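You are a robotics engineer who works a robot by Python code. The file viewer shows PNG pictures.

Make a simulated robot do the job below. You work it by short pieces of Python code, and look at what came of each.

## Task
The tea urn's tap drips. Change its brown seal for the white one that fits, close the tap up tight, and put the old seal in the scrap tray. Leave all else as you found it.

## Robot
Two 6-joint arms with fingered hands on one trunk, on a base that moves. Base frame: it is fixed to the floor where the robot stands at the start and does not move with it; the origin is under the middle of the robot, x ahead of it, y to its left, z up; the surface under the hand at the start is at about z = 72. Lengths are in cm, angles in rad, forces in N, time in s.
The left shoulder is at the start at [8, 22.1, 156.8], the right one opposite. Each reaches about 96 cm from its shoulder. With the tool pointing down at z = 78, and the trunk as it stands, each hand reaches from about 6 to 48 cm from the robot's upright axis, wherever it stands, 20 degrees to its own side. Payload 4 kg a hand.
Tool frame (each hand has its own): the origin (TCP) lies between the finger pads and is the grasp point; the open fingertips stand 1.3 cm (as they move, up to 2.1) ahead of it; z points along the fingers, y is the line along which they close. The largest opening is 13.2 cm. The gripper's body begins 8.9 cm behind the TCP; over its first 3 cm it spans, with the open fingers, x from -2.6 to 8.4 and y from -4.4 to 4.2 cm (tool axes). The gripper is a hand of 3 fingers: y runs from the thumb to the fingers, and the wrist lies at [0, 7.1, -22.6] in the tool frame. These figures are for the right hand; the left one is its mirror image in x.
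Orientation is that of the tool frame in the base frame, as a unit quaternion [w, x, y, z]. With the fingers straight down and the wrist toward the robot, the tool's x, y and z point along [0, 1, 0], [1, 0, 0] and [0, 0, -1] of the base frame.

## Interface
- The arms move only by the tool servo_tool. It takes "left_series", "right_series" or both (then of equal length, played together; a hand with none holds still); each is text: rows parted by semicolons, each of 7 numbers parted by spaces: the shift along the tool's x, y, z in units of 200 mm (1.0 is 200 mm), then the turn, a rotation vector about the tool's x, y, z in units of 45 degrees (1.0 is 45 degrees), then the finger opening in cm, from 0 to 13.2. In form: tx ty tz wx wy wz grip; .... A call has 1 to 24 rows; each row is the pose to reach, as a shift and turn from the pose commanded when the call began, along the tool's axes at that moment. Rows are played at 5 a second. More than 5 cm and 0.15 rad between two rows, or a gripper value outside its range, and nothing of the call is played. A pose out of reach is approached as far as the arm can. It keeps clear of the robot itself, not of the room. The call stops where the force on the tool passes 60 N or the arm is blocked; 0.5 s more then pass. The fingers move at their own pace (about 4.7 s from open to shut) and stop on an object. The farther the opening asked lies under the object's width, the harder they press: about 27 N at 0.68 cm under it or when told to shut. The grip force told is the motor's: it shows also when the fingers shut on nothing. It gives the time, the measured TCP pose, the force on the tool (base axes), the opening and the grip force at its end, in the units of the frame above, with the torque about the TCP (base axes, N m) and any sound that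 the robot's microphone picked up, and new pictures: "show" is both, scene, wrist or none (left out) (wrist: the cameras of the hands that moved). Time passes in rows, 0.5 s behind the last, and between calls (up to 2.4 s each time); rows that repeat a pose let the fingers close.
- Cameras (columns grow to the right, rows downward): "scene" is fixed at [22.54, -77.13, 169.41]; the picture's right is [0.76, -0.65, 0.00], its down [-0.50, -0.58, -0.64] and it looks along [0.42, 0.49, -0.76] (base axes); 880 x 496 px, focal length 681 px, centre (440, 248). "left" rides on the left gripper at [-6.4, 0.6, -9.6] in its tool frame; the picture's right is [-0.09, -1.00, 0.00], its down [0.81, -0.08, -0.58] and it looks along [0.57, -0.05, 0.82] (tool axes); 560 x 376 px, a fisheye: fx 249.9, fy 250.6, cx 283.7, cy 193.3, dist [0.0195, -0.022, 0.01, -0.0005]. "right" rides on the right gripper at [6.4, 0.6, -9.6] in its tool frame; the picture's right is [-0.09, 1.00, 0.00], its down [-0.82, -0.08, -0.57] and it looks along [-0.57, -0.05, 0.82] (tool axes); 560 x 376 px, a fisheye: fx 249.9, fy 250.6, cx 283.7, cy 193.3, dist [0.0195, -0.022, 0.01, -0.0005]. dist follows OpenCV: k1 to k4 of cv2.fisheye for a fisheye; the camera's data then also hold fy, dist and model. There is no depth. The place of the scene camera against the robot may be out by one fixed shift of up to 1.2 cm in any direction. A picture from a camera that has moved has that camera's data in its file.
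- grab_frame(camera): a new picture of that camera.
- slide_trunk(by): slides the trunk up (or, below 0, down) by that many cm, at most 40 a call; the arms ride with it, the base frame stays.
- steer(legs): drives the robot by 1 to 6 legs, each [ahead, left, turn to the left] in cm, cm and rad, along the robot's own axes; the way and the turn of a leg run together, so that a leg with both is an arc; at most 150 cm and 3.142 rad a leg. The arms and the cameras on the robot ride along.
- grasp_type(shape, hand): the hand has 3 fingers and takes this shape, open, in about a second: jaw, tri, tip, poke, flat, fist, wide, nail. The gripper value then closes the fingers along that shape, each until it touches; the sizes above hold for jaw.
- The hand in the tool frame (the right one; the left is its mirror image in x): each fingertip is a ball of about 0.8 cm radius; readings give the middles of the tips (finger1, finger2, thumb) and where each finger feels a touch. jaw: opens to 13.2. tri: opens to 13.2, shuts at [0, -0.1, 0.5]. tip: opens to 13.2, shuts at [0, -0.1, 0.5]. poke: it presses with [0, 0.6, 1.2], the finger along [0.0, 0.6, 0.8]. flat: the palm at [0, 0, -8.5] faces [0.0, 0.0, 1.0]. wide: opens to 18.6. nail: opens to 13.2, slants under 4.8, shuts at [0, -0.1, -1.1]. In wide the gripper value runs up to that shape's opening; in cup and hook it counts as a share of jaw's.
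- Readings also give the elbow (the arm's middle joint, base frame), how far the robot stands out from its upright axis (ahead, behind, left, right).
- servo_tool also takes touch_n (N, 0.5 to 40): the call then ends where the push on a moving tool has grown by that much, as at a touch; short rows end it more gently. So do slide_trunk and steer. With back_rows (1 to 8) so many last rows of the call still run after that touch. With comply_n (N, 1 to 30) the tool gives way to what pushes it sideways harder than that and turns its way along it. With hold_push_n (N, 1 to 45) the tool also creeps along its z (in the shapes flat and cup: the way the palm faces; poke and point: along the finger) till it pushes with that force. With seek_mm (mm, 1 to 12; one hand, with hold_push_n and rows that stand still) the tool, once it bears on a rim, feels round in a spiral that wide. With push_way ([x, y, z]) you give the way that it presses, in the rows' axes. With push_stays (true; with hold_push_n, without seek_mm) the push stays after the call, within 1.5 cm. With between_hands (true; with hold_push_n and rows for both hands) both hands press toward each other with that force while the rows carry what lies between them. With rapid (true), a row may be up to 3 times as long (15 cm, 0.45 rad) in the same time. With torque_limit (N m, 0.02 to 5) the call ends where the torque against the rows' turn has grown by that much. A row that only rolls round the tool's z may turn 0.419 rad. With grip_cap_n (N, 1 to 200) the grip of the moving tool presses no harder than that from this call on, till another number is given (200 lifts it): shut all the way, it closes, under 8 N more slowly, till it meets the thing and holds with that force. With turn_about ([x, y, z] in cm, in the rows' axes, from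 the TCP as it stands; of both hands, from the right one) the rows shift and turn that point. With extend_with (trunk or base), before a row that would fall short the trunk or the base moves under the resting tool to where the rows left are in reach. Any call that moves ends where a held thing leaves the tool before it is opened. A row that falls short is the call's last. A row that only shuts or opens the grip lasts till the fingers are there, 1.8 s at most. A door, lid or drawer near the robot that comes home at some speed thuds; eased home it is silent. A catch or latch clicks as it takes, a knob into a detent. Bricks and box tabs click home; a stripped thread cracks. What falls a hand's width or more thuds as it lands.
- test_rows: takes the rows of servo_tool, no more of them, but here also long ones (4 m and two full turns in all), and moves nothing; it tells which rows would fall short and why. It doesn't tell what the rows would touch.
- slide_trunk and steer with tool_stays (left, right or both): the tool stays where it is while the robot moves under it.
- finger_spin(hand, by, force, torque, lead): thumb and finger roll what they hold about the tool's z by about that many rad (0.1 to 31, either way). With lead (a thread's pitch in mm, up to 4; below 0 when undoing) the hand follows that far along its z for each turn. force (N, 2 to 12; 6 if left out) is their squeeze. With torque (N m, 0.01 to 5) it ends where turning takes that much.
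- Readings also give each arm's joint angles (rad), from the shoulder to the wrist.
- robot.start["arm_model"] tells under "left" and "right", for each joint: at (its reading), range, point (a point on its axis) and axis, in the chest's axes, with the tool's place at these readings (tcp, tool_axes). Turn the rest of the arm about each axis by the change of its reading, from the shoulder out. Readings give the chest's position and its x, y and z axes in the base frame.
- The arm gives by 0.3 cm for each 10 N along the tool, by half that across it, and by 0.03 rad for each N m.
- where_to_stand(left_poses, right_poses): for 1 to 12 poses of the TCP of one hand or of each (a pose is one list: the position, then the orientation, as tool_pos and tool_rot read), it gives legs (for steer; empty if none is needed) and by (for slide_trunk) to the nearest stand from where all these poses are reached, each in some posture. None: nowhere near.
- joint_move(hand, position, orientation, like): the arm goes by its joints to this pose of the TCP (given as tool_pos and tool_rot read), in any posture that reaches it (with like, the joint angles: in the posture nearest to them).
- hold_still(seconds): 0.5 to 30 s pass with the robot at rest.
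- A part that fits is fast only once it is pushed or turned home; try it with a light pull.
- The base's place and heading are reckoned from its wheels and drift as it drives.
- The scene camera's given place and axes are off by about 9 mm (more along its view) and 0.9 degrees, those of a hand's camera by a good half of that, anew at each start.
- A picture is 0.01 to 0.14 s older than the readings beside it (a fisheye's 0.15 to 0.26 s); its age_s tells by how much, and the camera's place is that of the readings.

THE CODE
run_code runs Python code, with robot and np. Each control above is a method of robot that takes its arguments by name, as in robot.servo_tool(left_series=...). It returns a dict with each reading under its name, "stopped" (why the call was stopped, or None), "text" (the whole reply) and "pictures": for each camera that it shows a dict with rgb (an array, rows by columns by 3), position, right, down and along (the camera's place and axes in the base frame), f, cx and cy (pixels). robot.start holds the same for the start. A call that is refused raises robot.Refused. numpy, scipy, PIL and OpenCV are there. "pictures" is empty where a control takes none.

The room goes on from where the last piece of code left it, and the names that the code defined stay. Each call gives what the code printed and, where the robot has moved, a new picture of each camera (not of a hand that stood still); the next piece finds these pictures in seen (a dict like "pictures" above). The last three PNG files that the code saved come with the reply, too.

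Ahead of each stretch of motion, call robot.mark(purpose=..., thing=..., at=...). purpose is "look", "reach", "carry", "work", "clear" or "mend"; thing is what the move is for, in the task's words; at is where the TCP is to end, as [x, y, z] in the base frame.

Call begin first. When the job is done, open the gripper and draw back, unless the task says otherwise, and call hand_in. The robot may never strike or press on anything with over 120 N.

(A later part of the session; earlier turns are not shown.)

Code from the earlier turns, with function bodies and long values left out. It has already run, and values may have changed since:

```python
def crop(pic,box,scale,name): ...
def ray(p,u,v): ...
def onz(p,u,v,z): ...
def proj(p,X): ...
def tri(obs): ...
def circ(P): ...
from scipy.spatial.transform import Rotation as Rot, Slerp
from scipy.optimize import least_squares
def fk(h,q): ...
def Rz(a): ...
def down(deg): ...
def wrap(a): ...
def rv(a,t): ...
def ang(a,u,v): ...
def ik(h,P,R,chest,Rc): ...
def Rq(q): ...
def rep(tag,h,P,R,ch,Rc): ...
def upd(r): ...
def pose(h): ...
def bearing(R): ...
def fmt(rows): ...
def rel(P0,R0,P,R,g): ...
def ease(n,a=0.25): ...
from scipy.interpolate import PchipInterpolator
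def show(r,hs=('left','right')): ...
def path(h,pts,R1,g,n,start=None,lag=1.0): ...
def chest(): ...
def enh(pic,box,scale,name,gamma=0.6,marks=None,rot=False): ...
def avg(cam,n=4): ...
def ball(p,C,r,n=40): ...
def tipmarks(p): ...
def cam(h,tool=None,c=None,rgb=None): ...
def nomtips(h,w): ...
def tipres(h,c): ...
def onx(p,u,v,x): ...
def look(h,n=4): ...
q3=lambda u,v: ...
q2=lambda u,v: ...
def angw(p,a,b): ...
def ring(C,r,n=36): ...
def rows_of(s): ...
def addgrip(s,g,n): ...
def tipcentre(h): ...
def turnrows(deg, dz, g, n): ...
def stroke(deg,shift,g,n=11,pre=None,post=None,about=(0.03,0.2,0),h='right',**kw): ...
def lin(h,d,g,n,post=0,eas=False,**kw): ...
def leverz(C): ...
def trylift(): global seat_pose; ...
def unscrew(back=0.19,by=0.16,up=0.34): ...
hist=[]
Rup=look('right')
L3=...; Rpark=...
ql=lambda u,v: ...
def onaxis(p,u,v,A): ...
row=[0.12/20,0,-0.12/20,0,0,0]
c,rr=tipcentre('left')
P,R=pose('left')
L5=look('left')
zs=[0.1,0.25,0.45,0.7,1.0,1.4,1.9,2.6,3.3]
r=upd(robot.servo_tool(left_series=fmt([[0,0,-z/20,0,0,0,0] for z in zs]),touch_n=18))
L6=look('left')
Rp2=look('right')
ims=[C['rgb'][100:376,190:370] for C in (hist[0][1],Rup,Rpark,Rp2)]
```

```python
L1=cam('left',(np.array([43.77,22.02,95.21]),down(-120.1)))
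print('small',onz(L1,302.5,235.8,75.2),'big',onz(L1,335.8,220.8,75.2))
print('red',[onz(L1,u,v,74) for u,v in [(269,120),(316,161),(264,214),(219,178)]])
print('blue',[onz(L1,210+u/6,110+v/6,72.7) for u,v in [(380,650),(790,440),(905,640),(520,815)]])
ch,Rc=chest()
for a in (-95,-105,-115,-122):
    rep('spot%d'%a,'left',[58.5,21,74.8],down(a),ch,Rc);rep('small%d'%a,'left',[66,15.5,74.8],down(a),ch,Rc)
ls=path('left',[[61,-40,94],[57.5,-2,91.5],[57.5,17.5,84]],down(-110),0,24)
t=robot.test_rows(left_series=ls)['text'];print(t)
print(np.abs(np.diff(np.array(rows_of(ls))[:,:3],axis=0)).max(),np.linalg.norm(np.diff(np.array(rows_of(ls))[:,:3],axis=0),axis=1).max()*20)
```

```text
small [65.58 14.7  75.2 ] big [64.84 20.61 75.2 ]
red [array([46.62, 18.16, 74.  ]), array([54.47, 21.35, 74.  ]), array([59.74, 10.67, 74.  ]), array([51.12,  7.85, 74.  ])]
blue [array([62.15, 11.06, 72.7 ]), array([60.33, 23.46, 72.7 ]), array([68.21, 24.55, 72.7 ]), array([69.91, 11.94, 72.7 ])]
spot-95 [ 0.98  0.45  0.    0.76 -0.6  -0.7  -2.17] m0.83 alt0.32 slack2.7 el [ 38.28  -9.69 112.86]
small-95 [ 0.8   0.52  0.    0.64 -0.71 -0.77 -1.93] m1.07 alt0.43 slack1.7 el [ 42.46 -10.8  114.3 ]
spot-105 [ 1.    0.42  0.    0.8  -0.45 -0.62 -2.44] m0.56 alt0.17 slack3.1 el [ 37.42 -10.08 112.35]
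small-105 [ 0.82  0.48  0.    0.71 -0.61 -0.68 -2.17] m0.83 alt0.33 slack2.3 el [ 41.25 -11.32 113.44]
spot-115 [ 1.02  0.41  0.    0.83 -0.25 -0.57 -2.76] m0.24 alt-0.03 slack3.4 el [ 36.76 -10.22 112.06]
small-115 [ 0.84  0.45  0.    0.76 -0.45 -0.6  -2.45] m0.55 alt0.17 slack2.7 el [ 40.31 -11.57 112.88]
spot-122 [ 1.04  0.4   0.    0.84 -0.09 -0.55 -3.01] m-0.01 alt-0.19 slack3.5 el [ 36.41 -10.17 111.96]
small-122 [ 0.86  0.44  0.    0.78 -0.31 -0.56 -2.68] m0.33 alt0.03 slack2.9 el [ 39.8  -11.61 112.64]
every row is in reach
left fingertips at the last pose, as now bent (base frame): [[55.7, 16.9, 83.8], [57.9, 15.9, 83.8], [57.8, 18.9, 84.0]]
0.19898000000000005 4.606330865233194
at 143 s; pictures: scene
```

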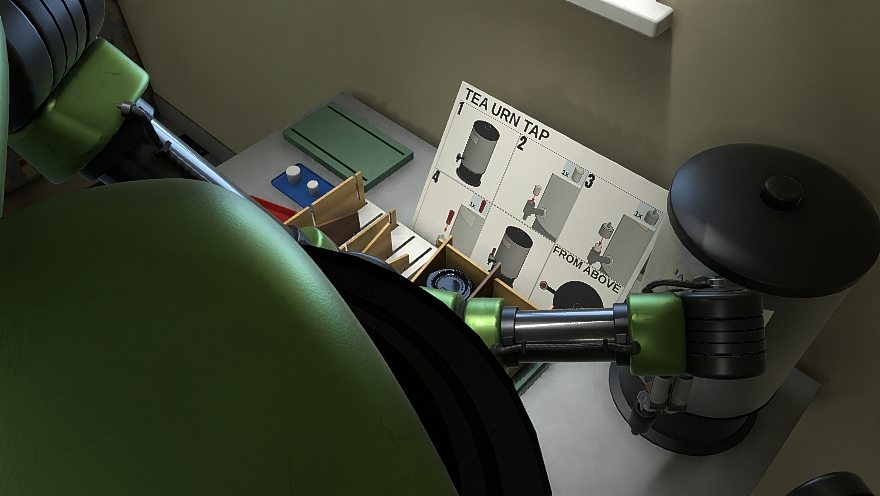

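```python
robot.mark(purpose='carry',thing='brown seal (beside the white seals)',at=[57.5,23.5,74.8])
ls=path('left',[[61,-40,94],[57.5,-2,91.5],[57,19.5,83.5]],down(-105),0,24)
r=upd(robot.servo_tool(left_series=ls));show(r)
L7=look('left');enh(L7,(150,40,450,320),4,'a.png',gamma=0.8)
```

```text
t 148.8 stopped None
left [56.79 19.49 83.91] bear -105.1 z [-0.003, 0.008, -1.0] F [-0.1, -0.5, -0.1] M [0.01, 0.01, 0.0] w 1.36 gf 9.9 [[-1.14, 1.17, 0.55], [1.21, 1.46, 0.38], [-0.05, -1.42, 0.28]] q [1.012, 0.25, 0.0, 1.342, -0.312, -0.953, -2.648]
right [ 60.11 -86.66  94.99] bear 142.8 z [0.007, -0.005, -1.0] F [0.0, 0.0, -0.1] M [-0.02, -0.03, 0.0] w 2.96 gf 18.8 [[1.25, 2.33, 0.52], [-1.24, 2.2, 0.5], [-0.01, -2.31, 0.33]] q [0.293, -0.035, 0.0, 2.021, -0.171, -1.299, -2.899]
left_touch [[-0.67, 0.79, 0.58], [0.84, 0.99, 0.4], [0.04, -0.91, 0.22]]
right_touch [[0.91, 1.99, 0.52], [-0.9, 1.72, 0.48], [-0.01, -1.66, 0.45]]
left joints allow a turn about the tool's z of [0.175, -5.76]
at 149 s; pictures: scene, left, a.png
```

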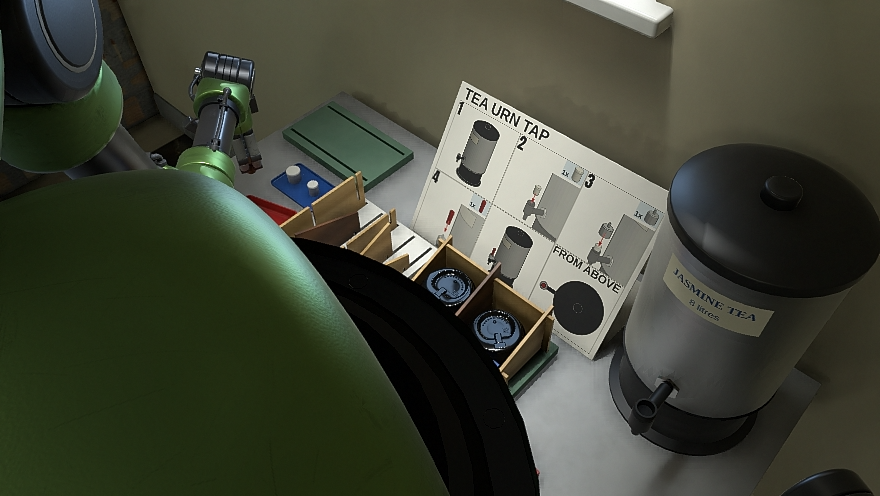

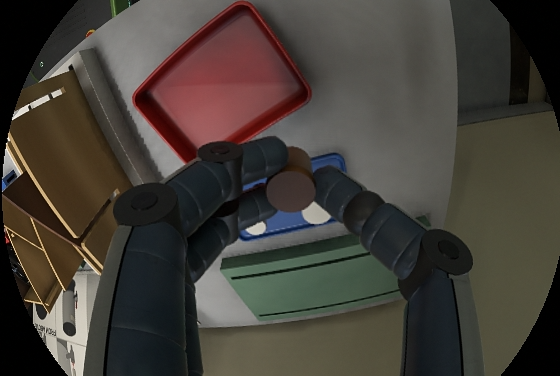

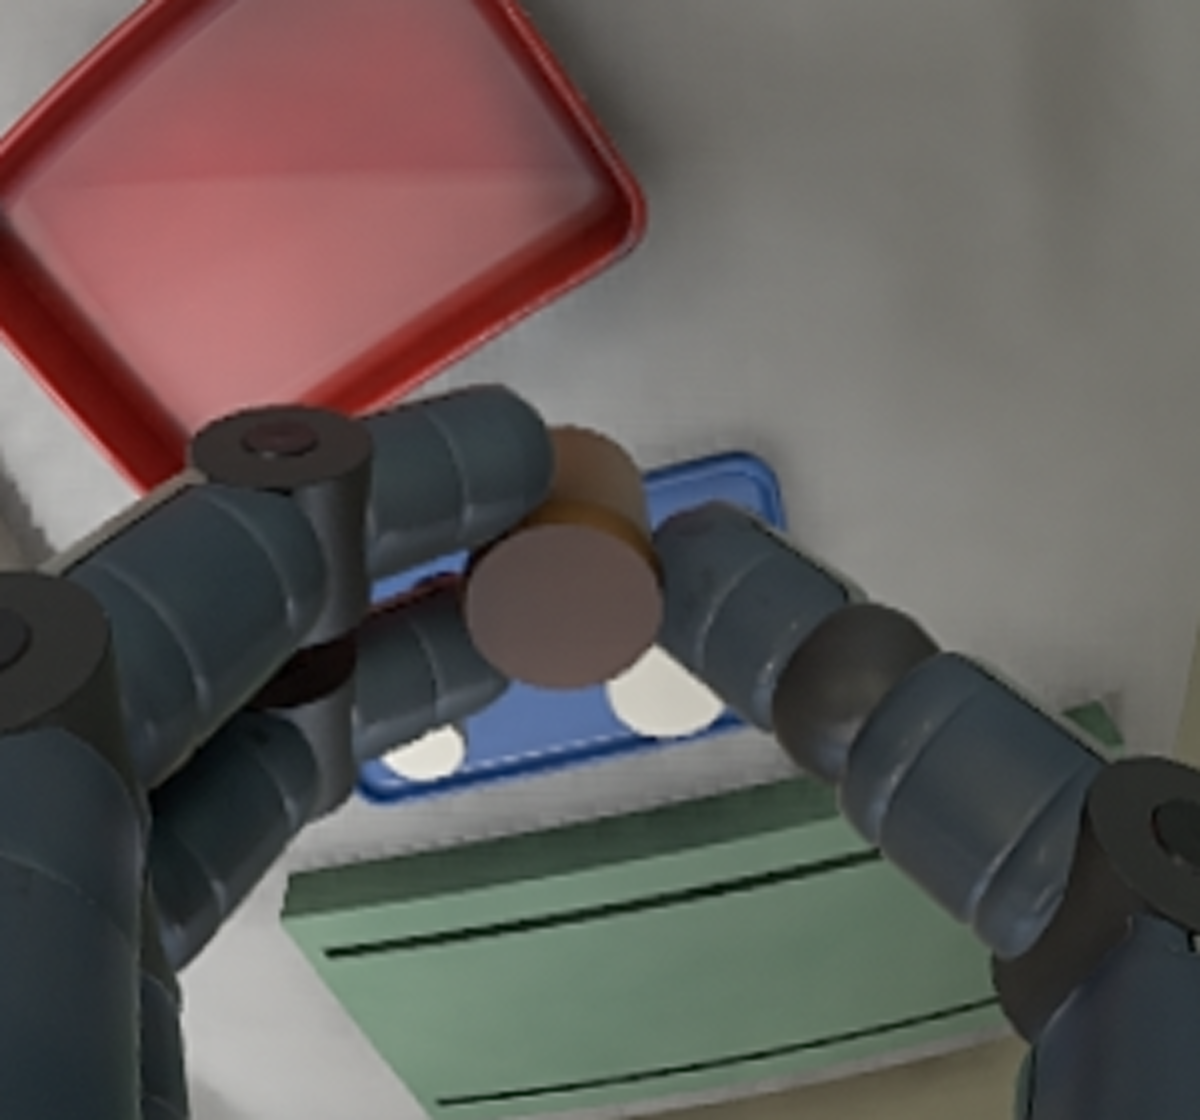

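```python
q7=lambda u,v:(150+u/4,40+v/4)
print('red',[onz(L7,u,v,74) for u,v in [(245,0),(312,93),(133,100)]])
print('blue',onz(L7,*q7(772,450),72.7),onz(L7,*q7(360,805),72.7))
for n,c,a,b in [('small',(422,748),(378,752),(466,745)),('big',(668,690),(607,692),(729,688))]:
    Z=onz(L7,*q7(*c),75.1);print(n,Z,2*np.sin(angw(L7,q7(*a),q7(*b))/2)*np.linalg.norm(Z-L7['position']))
# held seal in tool frame
def fitring(C,pts,r,x0,normal=(0,0,1)):
    def f(x):
        return [np.linalg.norm(onz(C,u,v,x[2])[:2]-x[:2])-r for u,v in pts]
    s=least_squares(f,x0);return s.x,np.abs(s.fun).max()
CT=cam('left')
q6=lambda u,v:(200+u/6,80+v/6)
top=[q6(*p) for p in [(393,665),(430,595),(540,550),(640,577),(689,670),(650,755),(545,793),(435,750)]]
for rr in (1.0,1.05,1.1): print(rr,fitring(CT,top,rr,[0,0,-.3]))
bot=[q6(*p) for p in [(530,394),(575,395),(620,412),(655,445),(670,480)]]
for z in (2.0,2.3,2.6,2.9):
    s=least_squares(lambda x:[np.linalg.norm(onz(CT,u,v,z)[:2]-x)-1.0 for u,v in bot],[0.1,0.1]);print(z,s.x,np.abs(s.fun).max())
ch,Rc=chest()
for p in ([57,25,74.6],[56.5,26,74.6],[56,27,74.6]): rep(str(p),'left',p,down(-105),ch,Rc)
```

```text
red [array([47.64, 18.01, 74.  ]), array([55.34, 21.47, 74.  ]), array([52.44,  7.22, 74.  ])]
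blue [61.35 23.69 72.7 ] [70.49 11.61 72.7 ]
small [66.5  14.65 75.1 ] 2.104582779668419
big [65.77 20.59 75.1 ] 2.784918875128404
1.0 (array([ 0.08,  0.19, -0.37]), np.float64(0.026835205441631316))
1.05 (array([0.37, 0.15, 0.05]), np.float64(0.028176969135842))
1.1 (array([0.66, 0.11, 0.46]), np.float64(0.029518726563955155))
2.0 [0.05 0.1 ] 0.0011208250766501227
2.3 [0.18 0.06] 0.005882981273378274
2.6 [0.31 0.02] 0.010983793072454784
2.9 [ 0.45 -0.02] 0.01643017497840349
[57, 25, 74.6] [ 1.07  0.54  0.    0.6  -0.45 -0.52 -2.48] m0.52 alt0.17 slack1.4 el [ 38.45  -6.2  114.77]
[56.5, 26, 74.6] [ 1.09  0.58  0.    0.54 -0.45 -0.49 -2.49] m0.51 alt0.17 slack1.0 el [ 38.68  -5.08 115.59]
[56, 27, 74.6] [ 1.11  0.62  0.    0.46 -0.46 -0.44 -2.48] m0.52 alt0.18 slack0.5 el [ 39.01  -3.76 116.68]
at 149 s; pictures: none, as the robot has not moved
```

```python
print('knuckle',onx(CT,220,150,-2.1),onx(CT,144,202,-2.3))
robot.mark(purpose='carry',thing='brown seal (stand it beside the trays)',at=[57.8,25.4,74.2])
r=upd(robot.servo_tool(left_series=path('left',[[57.6,24.6,79],[57.8,25.4,75.6]],None,0,7)));show(r,['left'])
r=lin('left',[0,0,-2.2],0,11,touch_n=2.5)
L8=look('left');enh(L8,(100,20,450,320),3,'a.png',gamma=0.8)
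```

```text
knuckle [-2.1   2.77 -1.34] [-2.3   3.91 -4.57]
t 150.8 stopped None
left [57.88 25.57 75.31] bear -105.1 z [-0.003, 0.006, -1.0] F [-0.2, 0.3, -0.5] M [-0.04, -0.02, -0.02] w 1.2 gf 10.0 [[-1.14, 1.17, 0.55], [1.2, 1.34, 0.45], [0.03, -1.46, 0.32]] q [1.066, 0.532, 0.0, 0.649, -0.431, -0.55, -2.505]
left_touch [[-0.72, 0.77, 0.51], [0.79, 0.9, 0.39], [0.01, -0.82, 0.42]]
right_touch [[0.87, 2.02, 0.5], [-0.97, 1.69, 0.44], [-0.02, -1.67, 0.36]]
left joints allow a turn about the tool's z of [0.175, -0.524]
t 152.7 stopped stopped in row 7 (left hand): the force on the tool changed by as much as was asked; the commanded pose now lies on the row's line, as far along as the tool got
left [57.87 25.52 74.65] bear -105.1 z [-0.003, 0.006, -1.0] F [-0.3, -0.1, 1.6] M [0.0, 0.01, 0.01] w 1.29 gf 12.0 [[-1.14, 1.17, 0.55], [1.2, 1.34, 0.45], [0.07, -1.5, 0.32]] q [1.065, 0.569, 0.0, 0.557, -0.476, -0.501, -2.45]
left_touch [[-0.76, 0.83, 0.5], [0.8, 0.9, 0.4], [-0.01, -0.73, 0.41]]
right_touch [[0.9, 2.02, 0.5], [-0.85, 1.67, 0.41], [0.01, -1.76, 0.38]]
left joints allow a turn about the tool's z of [0.175, -0.349]
stopped in row 7 (left hand) the force on the tool changed by as much as was asked; the commanded pose now lies on the row's line, as far along as the tool got
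at 153 s; pictures: scene, left, a.png
```

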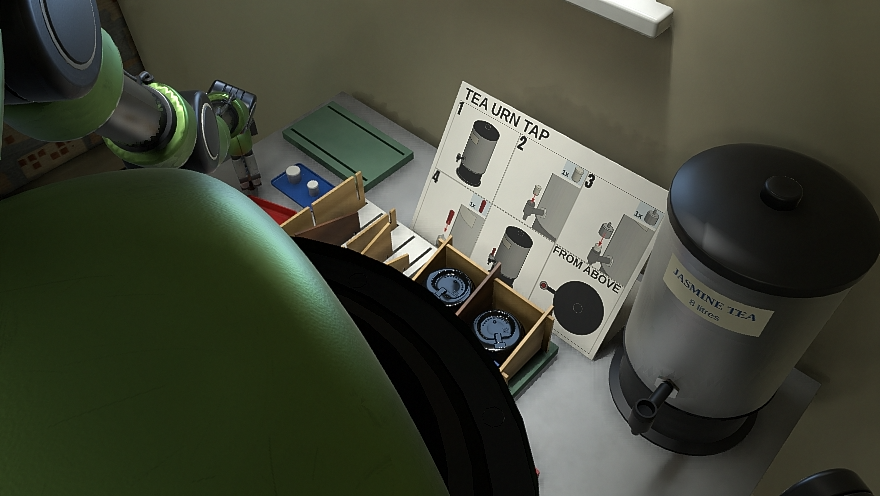

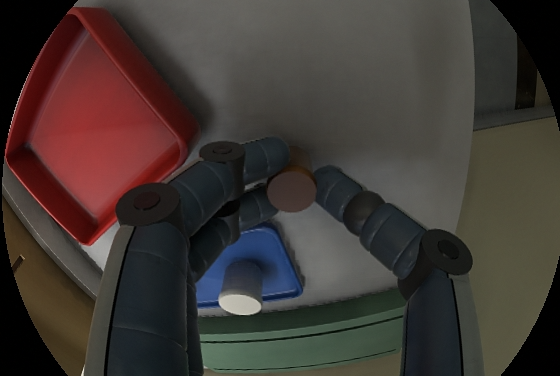

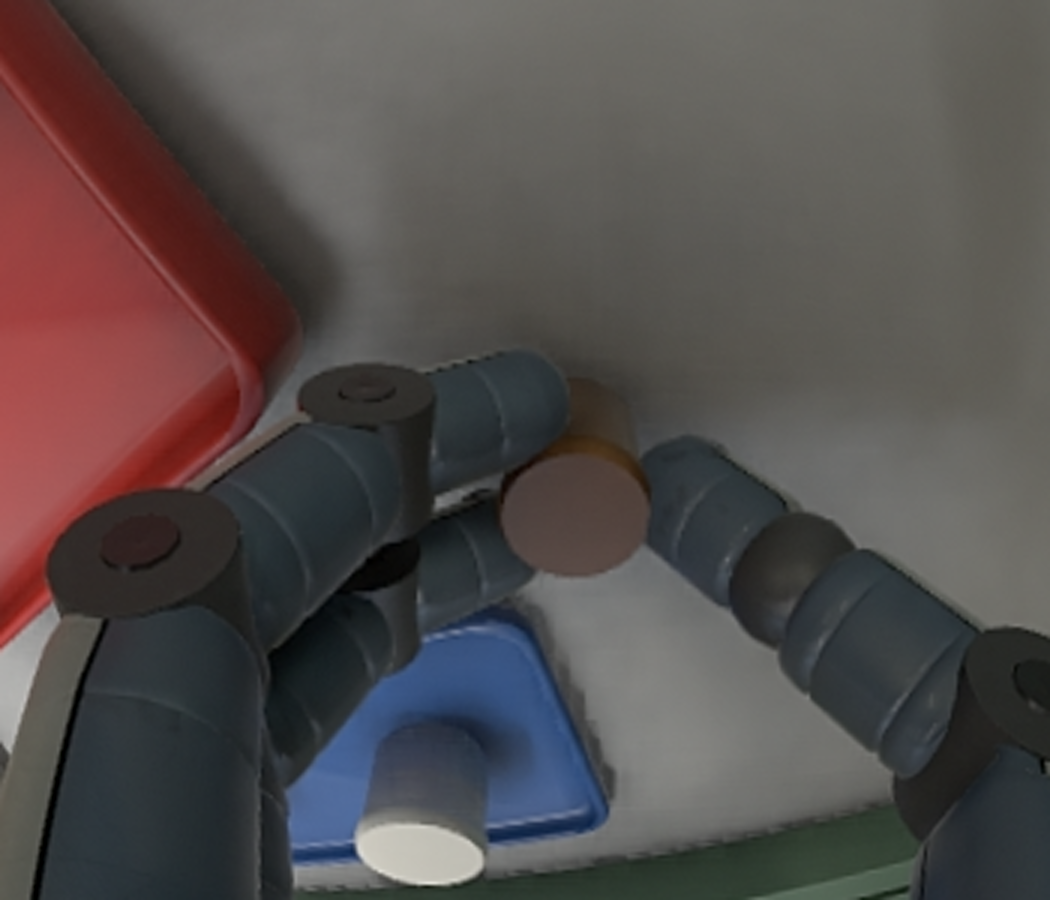

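```python
old_pose=pose('left');P,R=old_pose
big=tri([(L7,*q7(668,690)),(L8,100+421/3,20+852/3)]);print('big',big)
zt=big[0][2];Wt=onz(L7,*q7(422,748),np.clip(zt,74.9,75.7));print(Wt)
robot.mark(purpose='clear',thing='brown seal',at=(P+[0,0,3]).tolist())
r=upd(robot.servo_tool(left_series=fmt([[0]*6+[3.4]])))
RW=down(-112);V=np.r_[Wt[:2],78.0]-RW@[1.0,0.2,0]
robot.mark(purpose='reach',thing='small white seal',at=[Wt[0],Wt[1],75])
r=upd(robot.servo_tool(left_series=path('left',[P+[0,0,2.6],P+[2,-2.5,4.2],V],RW,3.4,12)));show(r,['left'])
L9=look('left');enh(L9,(200,80,380,230),6,'a.png',gamma=0.8)
```

```text
big (array([65.95, 20.66, 75.  ]), [0.1, 0.1])
[66.58 14.62 75.  ]
t 156.6 stopped None
left [65.64 15.44 78.19] bear -111.5 z [0.002, -0.0, -1.0] F [-0.5, -0.9, -0.4] M [-0.02, -0.01, -0.02] w 3.52 gf 0.1 [[-1.17, 2.55, 0.48], [1.25, 2.51, 0.48], [-0.03, -2.52, 0.35]] q [0.84, 0.368, 0.0, 1.007, -0.415, -0.773, -2.475]
right_touch [[0.91, 2.01, 0.52], [-0.93, 1.64, 0.49], [0.02, -1.63, 0.37]]
left joints allow a turn about the tool's z of [0.175, -1.222]
at 157 s; pictures: scene, left, a.png
```

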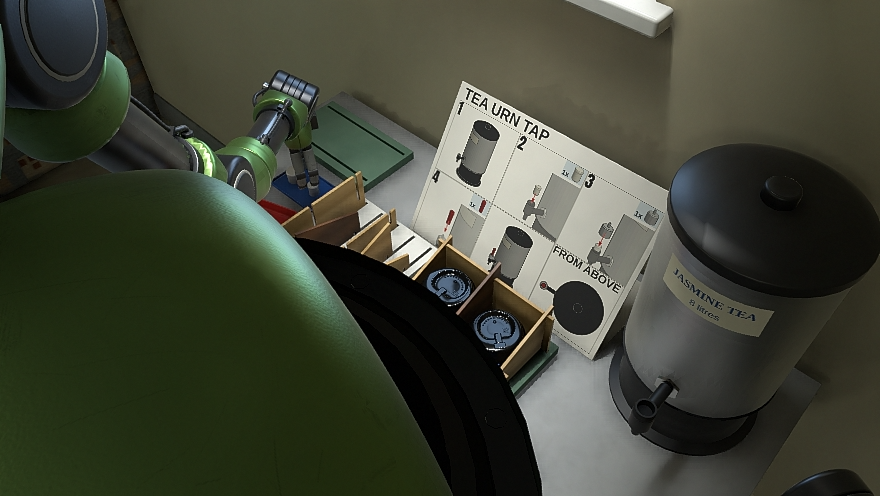

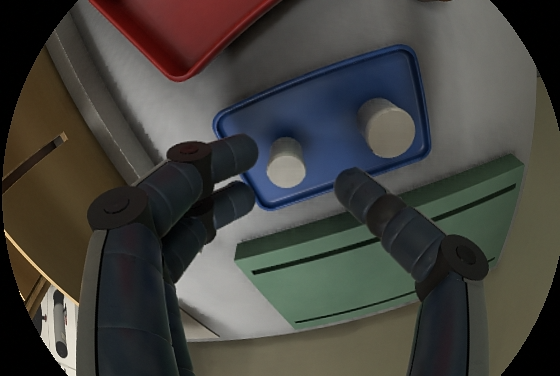

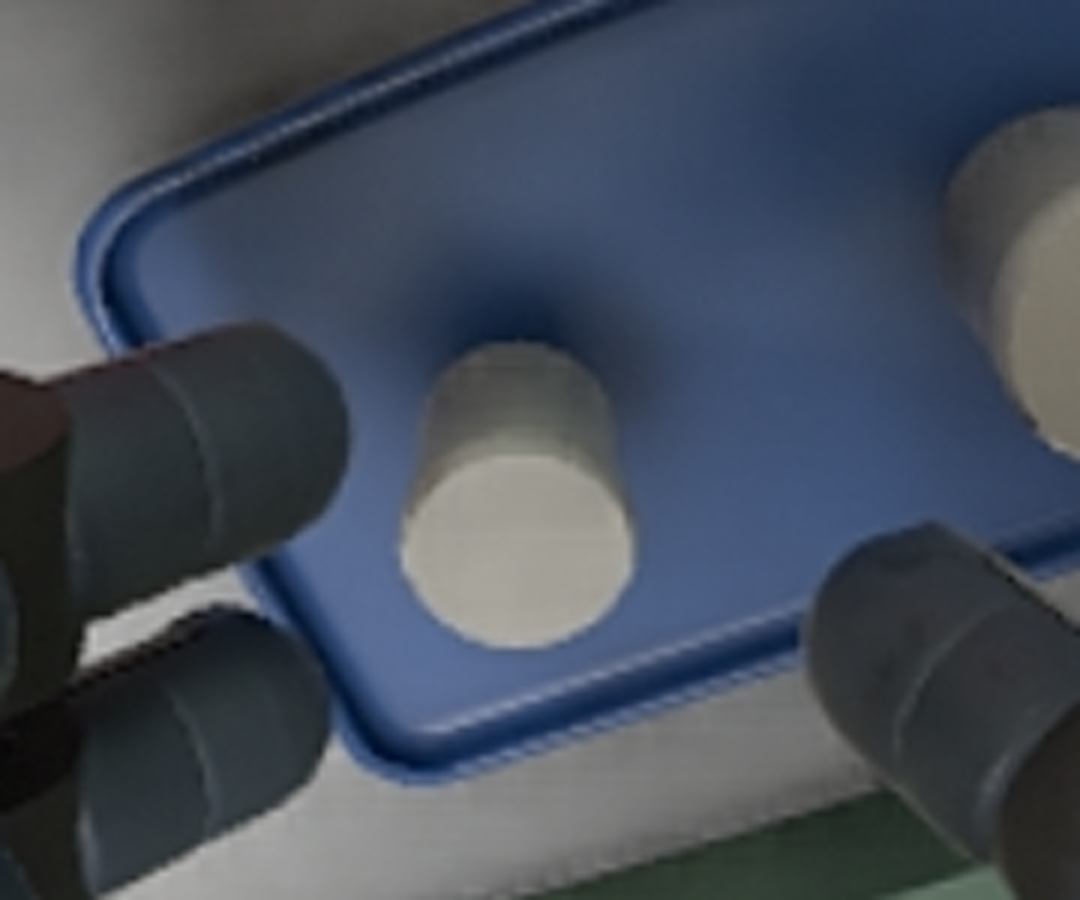

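```python
topw=[q6(*p) for p in [(401,548),(435,485),(515,455),(595,478),(635,550),(600,618),(520,649),(440,620)]]
for rr in (1.0,1.03,1.06): print(rr,fitring(L9,topw,rr,[66.5,14.6,75]))
print(tri([(L7,*q7(422,748)),(L9,*q6(518,551))]), tri([(L7,*q7(668,690)),(L8,100+421/3,20+852/3),(L9,390.5,133.5)]))
Wt=fitring(L9,topw,1.0,[66.5,14.6,75])[0]
P,R=pose('left');G=Wt-R@[0.04,0.2,-0.33];print(G)
if np.linalg.norm(G-[66.5,14.9,75])<0.7:
    r=upd(robot.servo_tool(left_series=path('left',[G+[-0.1,0.05,1.5],G],None,3.1,6)));show(r,['left'])
    L10=look('left');enh(L10,(200,80,380,230),6,'a.png',gamma=0.8,marks=top)
```

```text
1.0 (array([66.42, 14.86, 75.5 ]), np.float64(0.032518110466153605))
1.03 (array([66.61, 14.81, 75.16]), np.float64(0.03349365441707408))
1.06 (array([66.81, 14.76, 74.82]), np.float64(0.03446919712022556))
(array([66.6 , 14.72, 75.04]), [0.09, 0.09]) (array([65.82, 20.71, 75.12]), [0.13, 0.09, 0.04])
[66.46 15.07 75.17]
t 158.3 stopped None
left [66.47 14.8  75.26] bear -111.9 z [-0.001, -0.004, -1.0] F [0.0, 0.1, 0.7] M [0.0, 0.01, -0.02] w 3.02 gf 0.1 [[-1.2, 2.3, 0.47], [1.14, 2.31, 0.54], [-0.02, -2.43, 0.39]] q [0.82, 0.422, 0.0, 0.827, -0.483, -0.667, -2.379]
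right_touch [[0.87, 1.93, 0.48], [-0.9, 1.63, 0.53], [-0.01, -1.71, 0.32]]
left joints allow a turn about the tool's z of [0.349, -0.698]
at 158 s; pictures: scene, left, a.png
```

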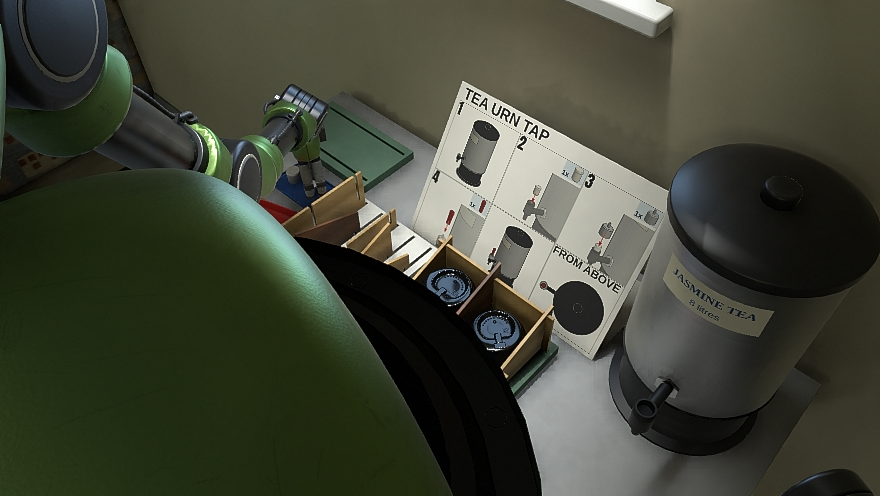

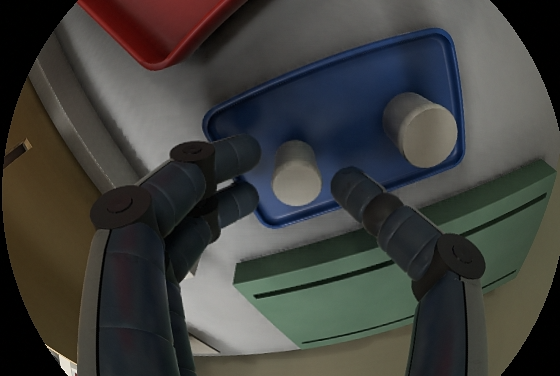

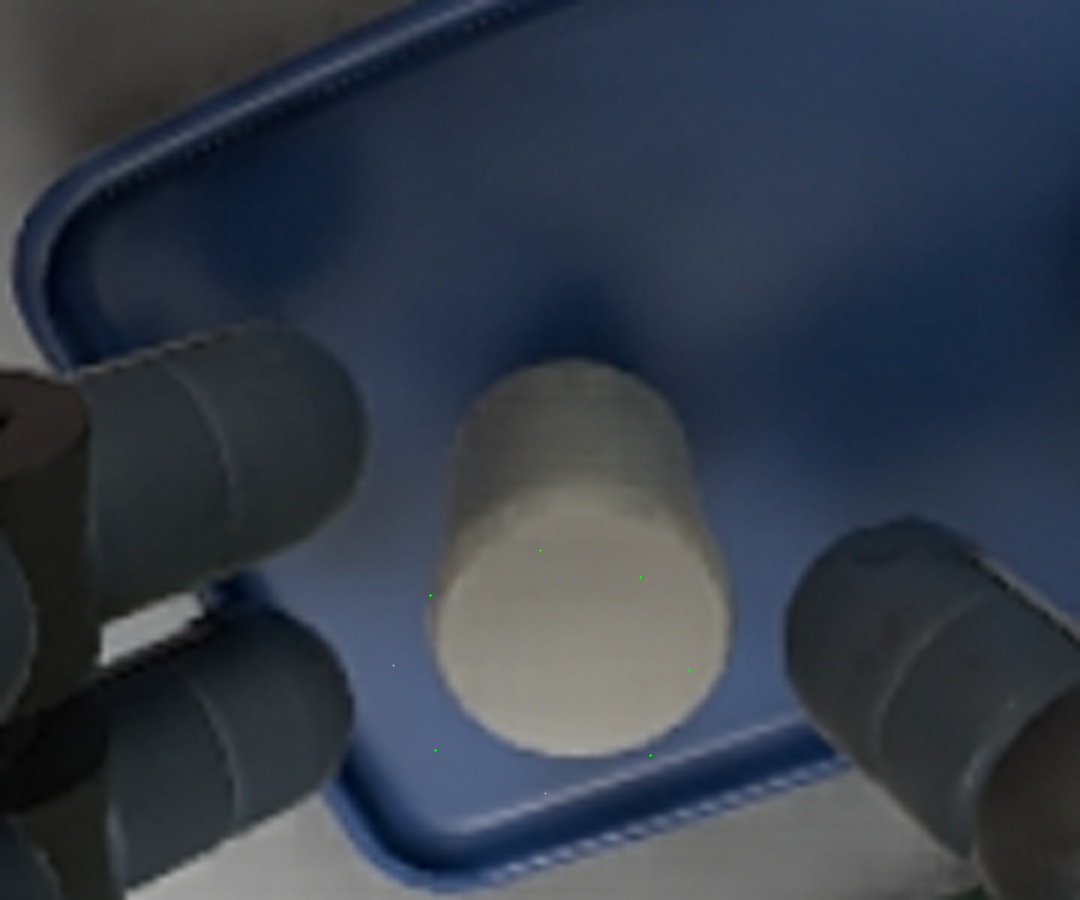

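```python
tw=[q6(*p) for p in [(437,625),(475,550),(578,510),(680,540),(729,630),(690,716),(585,756),(478,715)]]
x,e=fitring(CT,tw,1.0,[0,0,-.3]);print(x,e)
d=x-np.array([0.02,0.19,-0.33]);print(d)
row=list(d/20)+[0,0,0]
if np.linalg.norm(d)<0.6:
    r=upd(robot.servo_tool(left_series=fmt([list(d/40)+[0,0,0,3.1],row+[2.7],row+[2.7],row+[0],row+[0]]),grip_cap_n=14));show(r,['left'])
    print(tipcentre('left'))
    L11=look('left');enh(L11,(200,80,380,230),6,'a.png',gamma=0.8,marks=top+bot)
```

```text
[-0.12 -0.07 -0.16] 0.02810112847516333
[-0.14 -0.26  0.17]
t 160.6 stopped None
left [66.51 15.24 75.02] bear -111.9 z [-0.0, -0.002, -1.0] F [-1.1, 0.1, -0.1] M [-0.05, -0.05, -0.04] w 1.18 gf 14.1 [[-1.2, 1.09, 0.51], [1.23, 1.19, 0.56], [0.02, -1.39, 0.27]] q [0.827, 0.44, 0.0, 0.794, -0.49, -0.648, -2.375]
left_mean force [0.03, -0.04, 0.17]
left_touch [[-0.68, 0.79, 0.47], [0.81, 0.72, 0.54], [0.06, -0.82, 0.25]]
right_mean force [0.12, -0.02, -0.56]
right_touch [[0.85, 2.03, 0.51], [-0.92, 1.74, 0.47], [0.0, -1.77, 0.37]]
left joints allow a turn about the tool's z of [0.349, -0.698]
(array([0.06, 0.17]), np.float64(1.557706201192921))
at 161 s; pictures: scene, left, a.png
```

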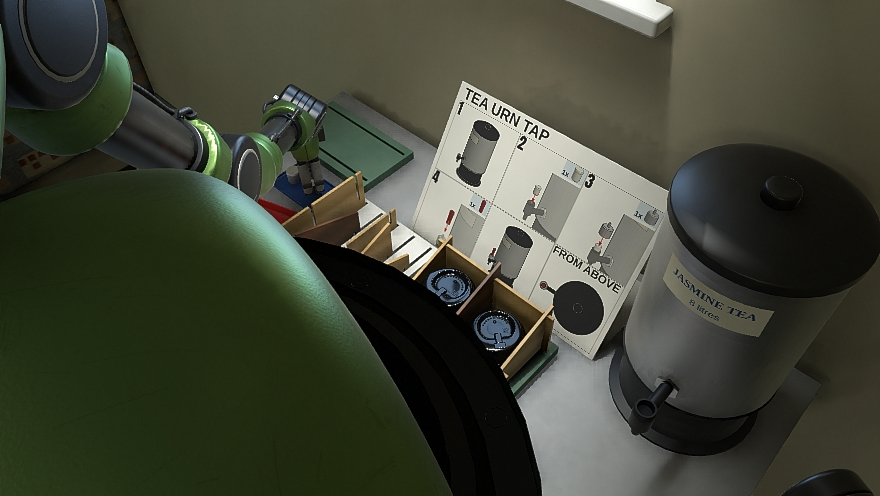

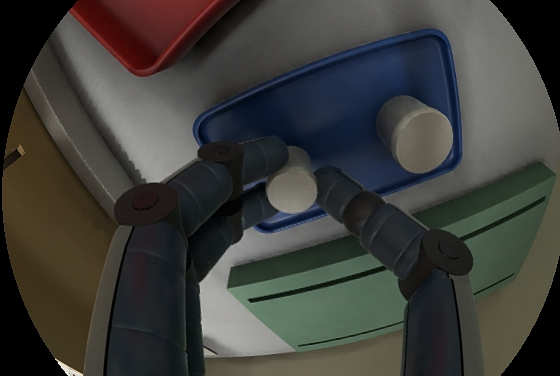

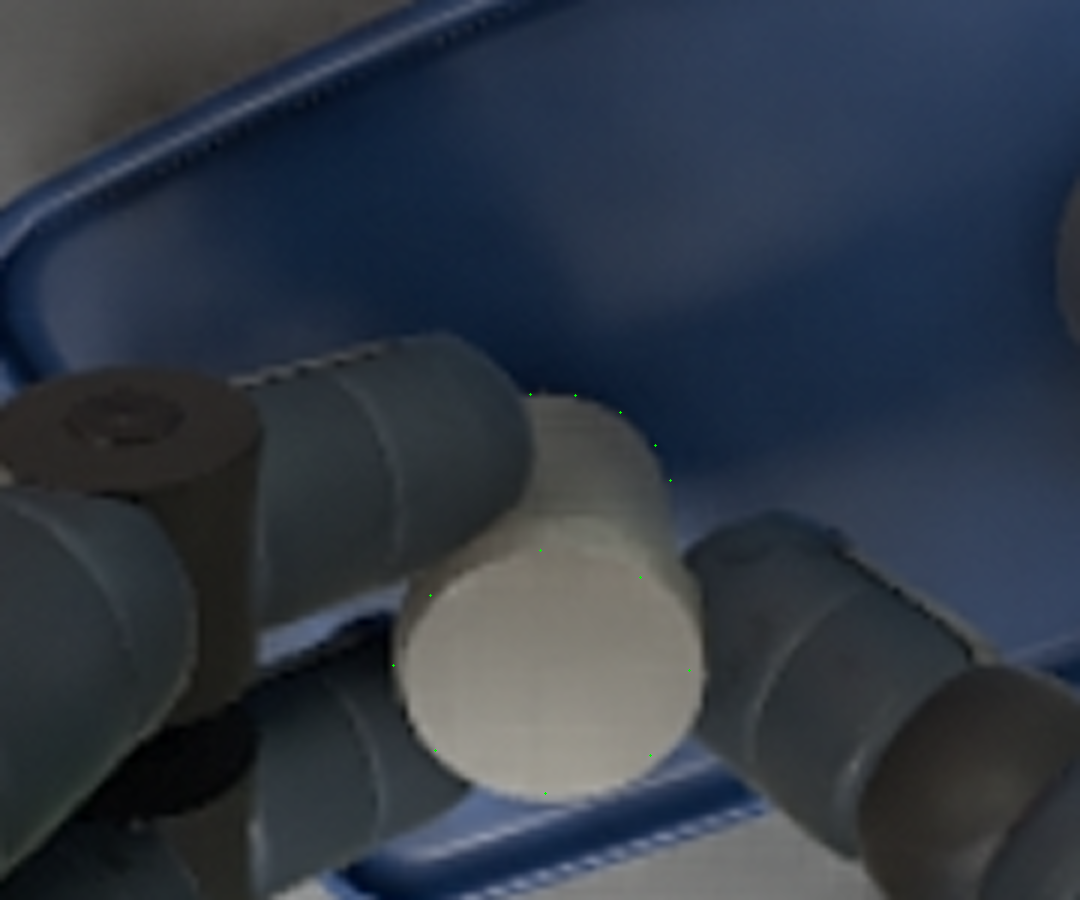

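```python
def path(h,pts,R1,g,n,start=None,lag=1.0,a=0.25):
    P0,R0=pose(h) if start is None else start
    pts=np.array([P0]+[np.array(p,float) for p in pts])
    d=np.r_[0,np.cumsum(np.linalg.norm(np.diff(pts,axis=0),axis=1)+1e-6)];d/=d[-1]
    f0=PchipInterpolator(d,pts);u=np.linspace(0,1,400);L=np.r_[0,np.cumsum(np.linalg.norm(np.diff(f0(u),axis=0),axis=1)+1e-9)];L/=L[-1]
    f=lambda x:f0(np.interp(x,L,u));R1=R0 if R1 is None else R1
    sl=Slerp([0,1],Rot.from_matrix([R0,R1]));s=np.clip(ease(n,a),0,1)
    gs=g if hasattr(g,'__len__') else [g]*n
    return fmt([rel(P0,R0,f(x**lag),sl(x).as_matrix(),gg) for x,gg in zip(s,gs)])
def maxstep(s): return np.linalg.norm(np.diff(np.array([[0]*7]+rows_of(s))[:,:3],axis=0),axis=1).max()*20
P,R=pose('left')
ls=path('left',[P+[0,0,4],[64,8,88.5],[61,-12,93.5],[62.5,-46,95],[68.33,-61.15,94.4]],down(-135.4),0,24,a=0.18)
print(maxstep(ls));t=robot.test_rows(left_series=ls)['text'];print(t)
if 'every row' in t and maxstep(ls)<5:
    robot.mark(purpose='carry',thing='white seal (into the tap)',at=[68.3,-61.1,91.2])
    r=upd(robot.servo_tool(left_series=ls));show(r)
    L12=look('left')
    ref=[q6(*p) for p in [(515,124),(420,165),(610,175),(375,310),(520,268),(425,325),(620,335),(520,247)]]
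    enh(L12,(200,80,380,230),6,'a.png',marks=top+bot+ref);enh(L6,(200,80,380,230),6,'b.png',marks=top+bot+ref)
```

```text
4.475613910962386
every row is in reach
left fingertips at the last pose, as now bent (base frame): [[66.5, -61.1, 94.0], [68.2, -62.8, 94.1], [69.2, -60.1, 94.2]]
t 166.7 stopped None
left [ 68.38 -61.07  94.32] bear -135.5 z [0.007, 0.001, -1.0] F [0.0, 0.4, 0.1] M [0.0, 0.0, 0.0] w 1.17 gf 13.9 [[-1.2, 1.09, 0.51], [1.23, 1.19, 0.56], [0.02, -1.39, 0.27]] q [-0.737, 0.492, 0.0, 1.286, -0.716, -1.752, -1.669]
right [ 60.09 -86.77  95.1 ] bear 142.8 z [0.007, -0.005, -1.0] F [-0.2, 0.6, -1.0] M [0.0, -0.02, -0.01] w 2.94 gf 18.9 [[1.21, 2.5, 0.53], [-1.24, 2.2, 0.5], [0.07, -2.21, 0.37]] q [0.293, -0.035, 0.0, 2.025, -0.171, -1.299, -2.899]
left_touch [[-0.65, 0.82, 0.56], [0.79, 0.77, 0.56], [0.01, -0.79, 0.33]]
right_touch [[0.81, 1.98, 0.47], [-1.0, 1.8, 0.5], [0.09, -1.72, 0.45]]
left joints allow a turn about the tool's z of [1.222, -0.524]
at 167 s; pictures: scene, left, a.png, b.png
```

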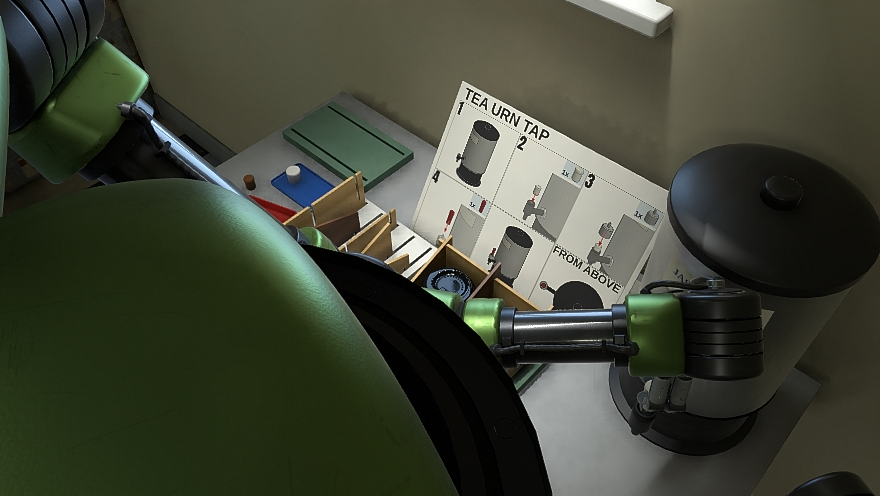

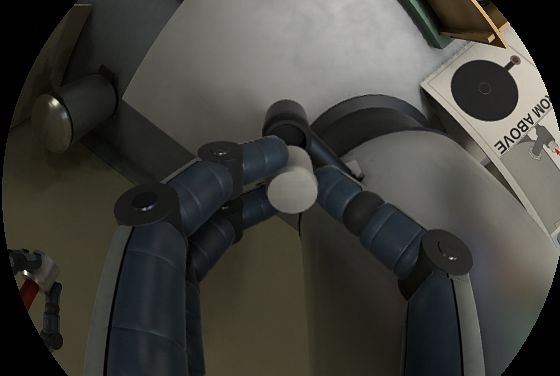

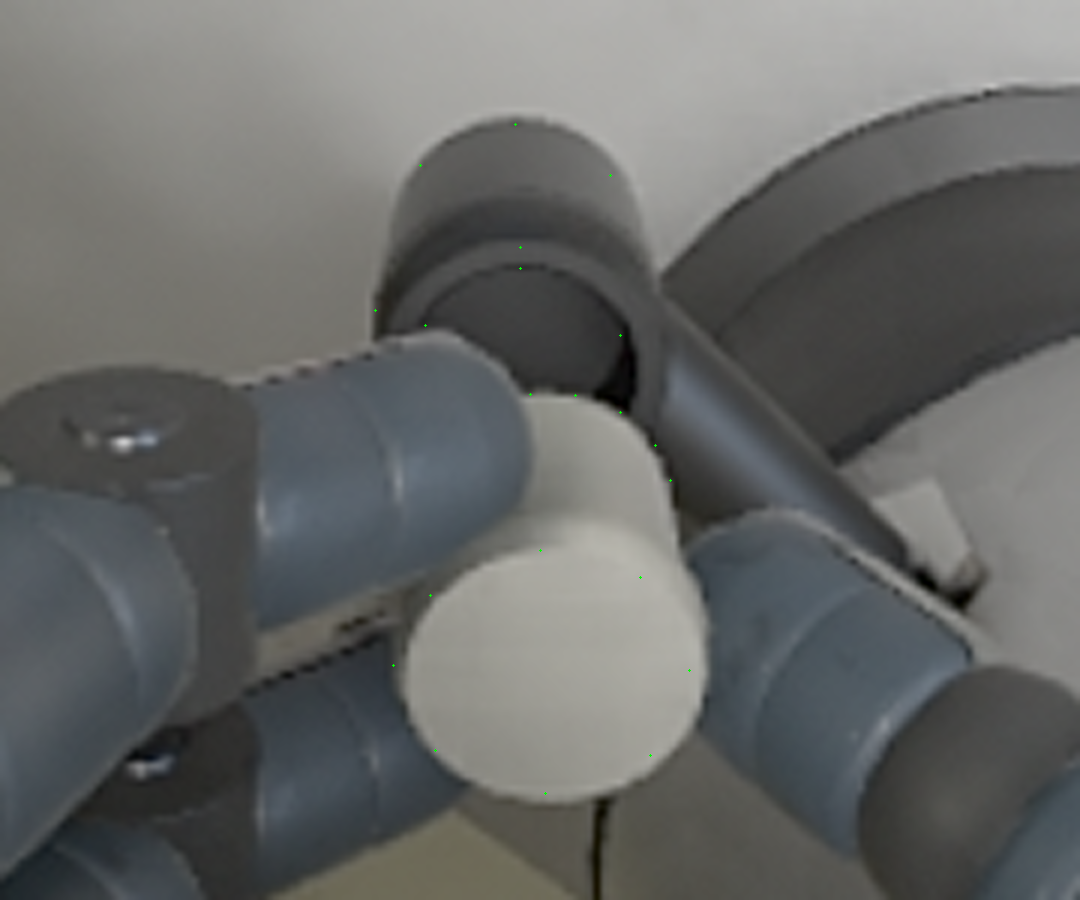

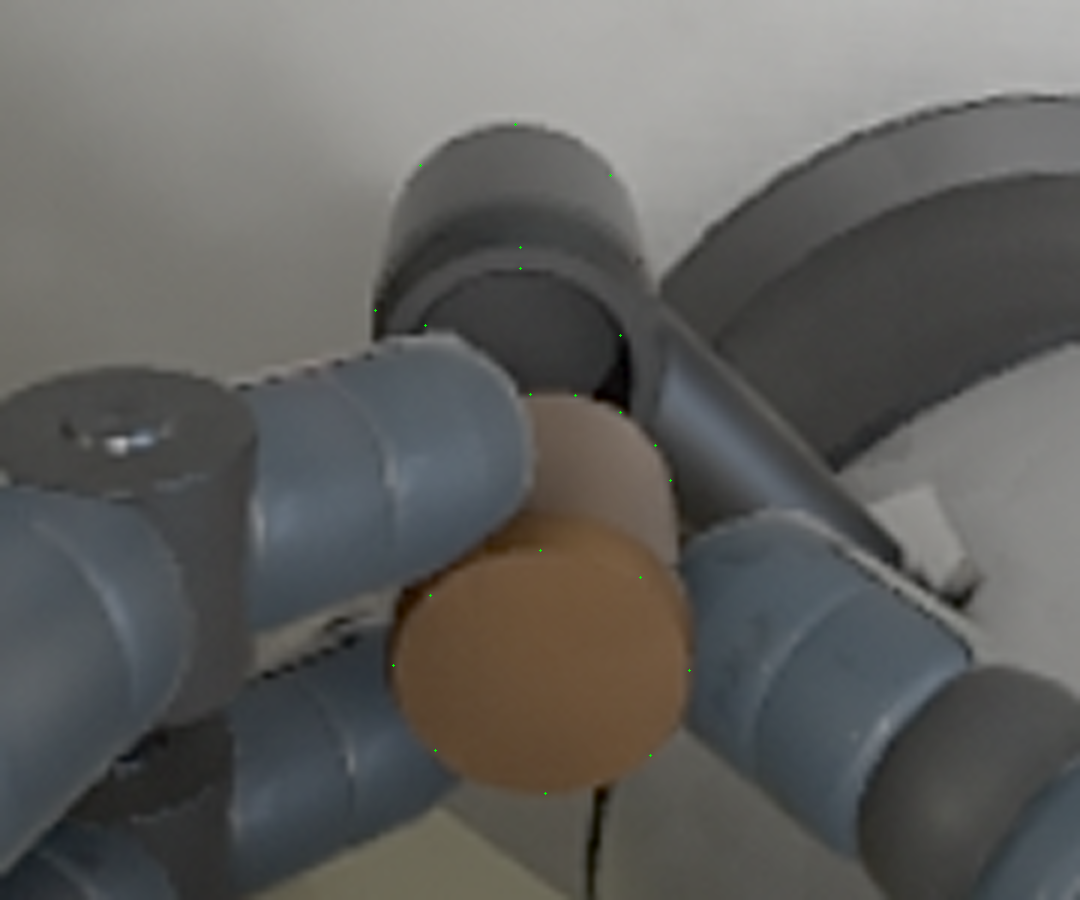

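```python
r=upd(robot.servo_tool(left_series=path('left',[[68.29,-61.1,92.75]],down(-135.4),0,4)));show(r,['left'])
L13=look('left')
zr=pose('left')[0][2]-89.97
enh(L13,(240,95,340,220),9,'a.png',marks=np.vstack([proj(CT,ring([0.1,0.1,zr],1.36)),proj(CT,ring([0.1,0.1,zr],1.08))]),gamma=0.5)
enh(L5,(240,95,340,220),9,'b.png',marks=np.vstack([proj(CT,ring([0.08,0.19,91.22-89.97],1.36)),proj(CT,ring([0.08,0.19,91.22-89.97],1.08))]),gamma=0.5)
```

```text
t 167.9 stopped None
left [ 68.17 -61.1   93.08] bear -135.5 z [-0.002, -0.006, -1.0] F [-0.3, -0.4, 0.6] M [0.0, -0.02, 0.0] w 1.07 gf 14.1 [[-1.2, 1.09, 0.51], [1.23, 1.19, 0.56], [-0.04, -1.46, 0.38]] q [-0.735, 0.487, 0.0, 1.258, -0.703, -1.726, -1.648]
left_touch [[-0.75, 0.81, 0.52], [0.82, 0.81, 0.5], [0.08, -0.77, 0.36]]
right_touch [[0.92, 2.1, 0.46], [-0.95, 1.73, 0.41], [-0.03, -1.68, 0.41]]
left joints allow a turn about the tool's z of [1.222, -0.524]
at 168 s; pictures: scene, left, a.png, b.png
```

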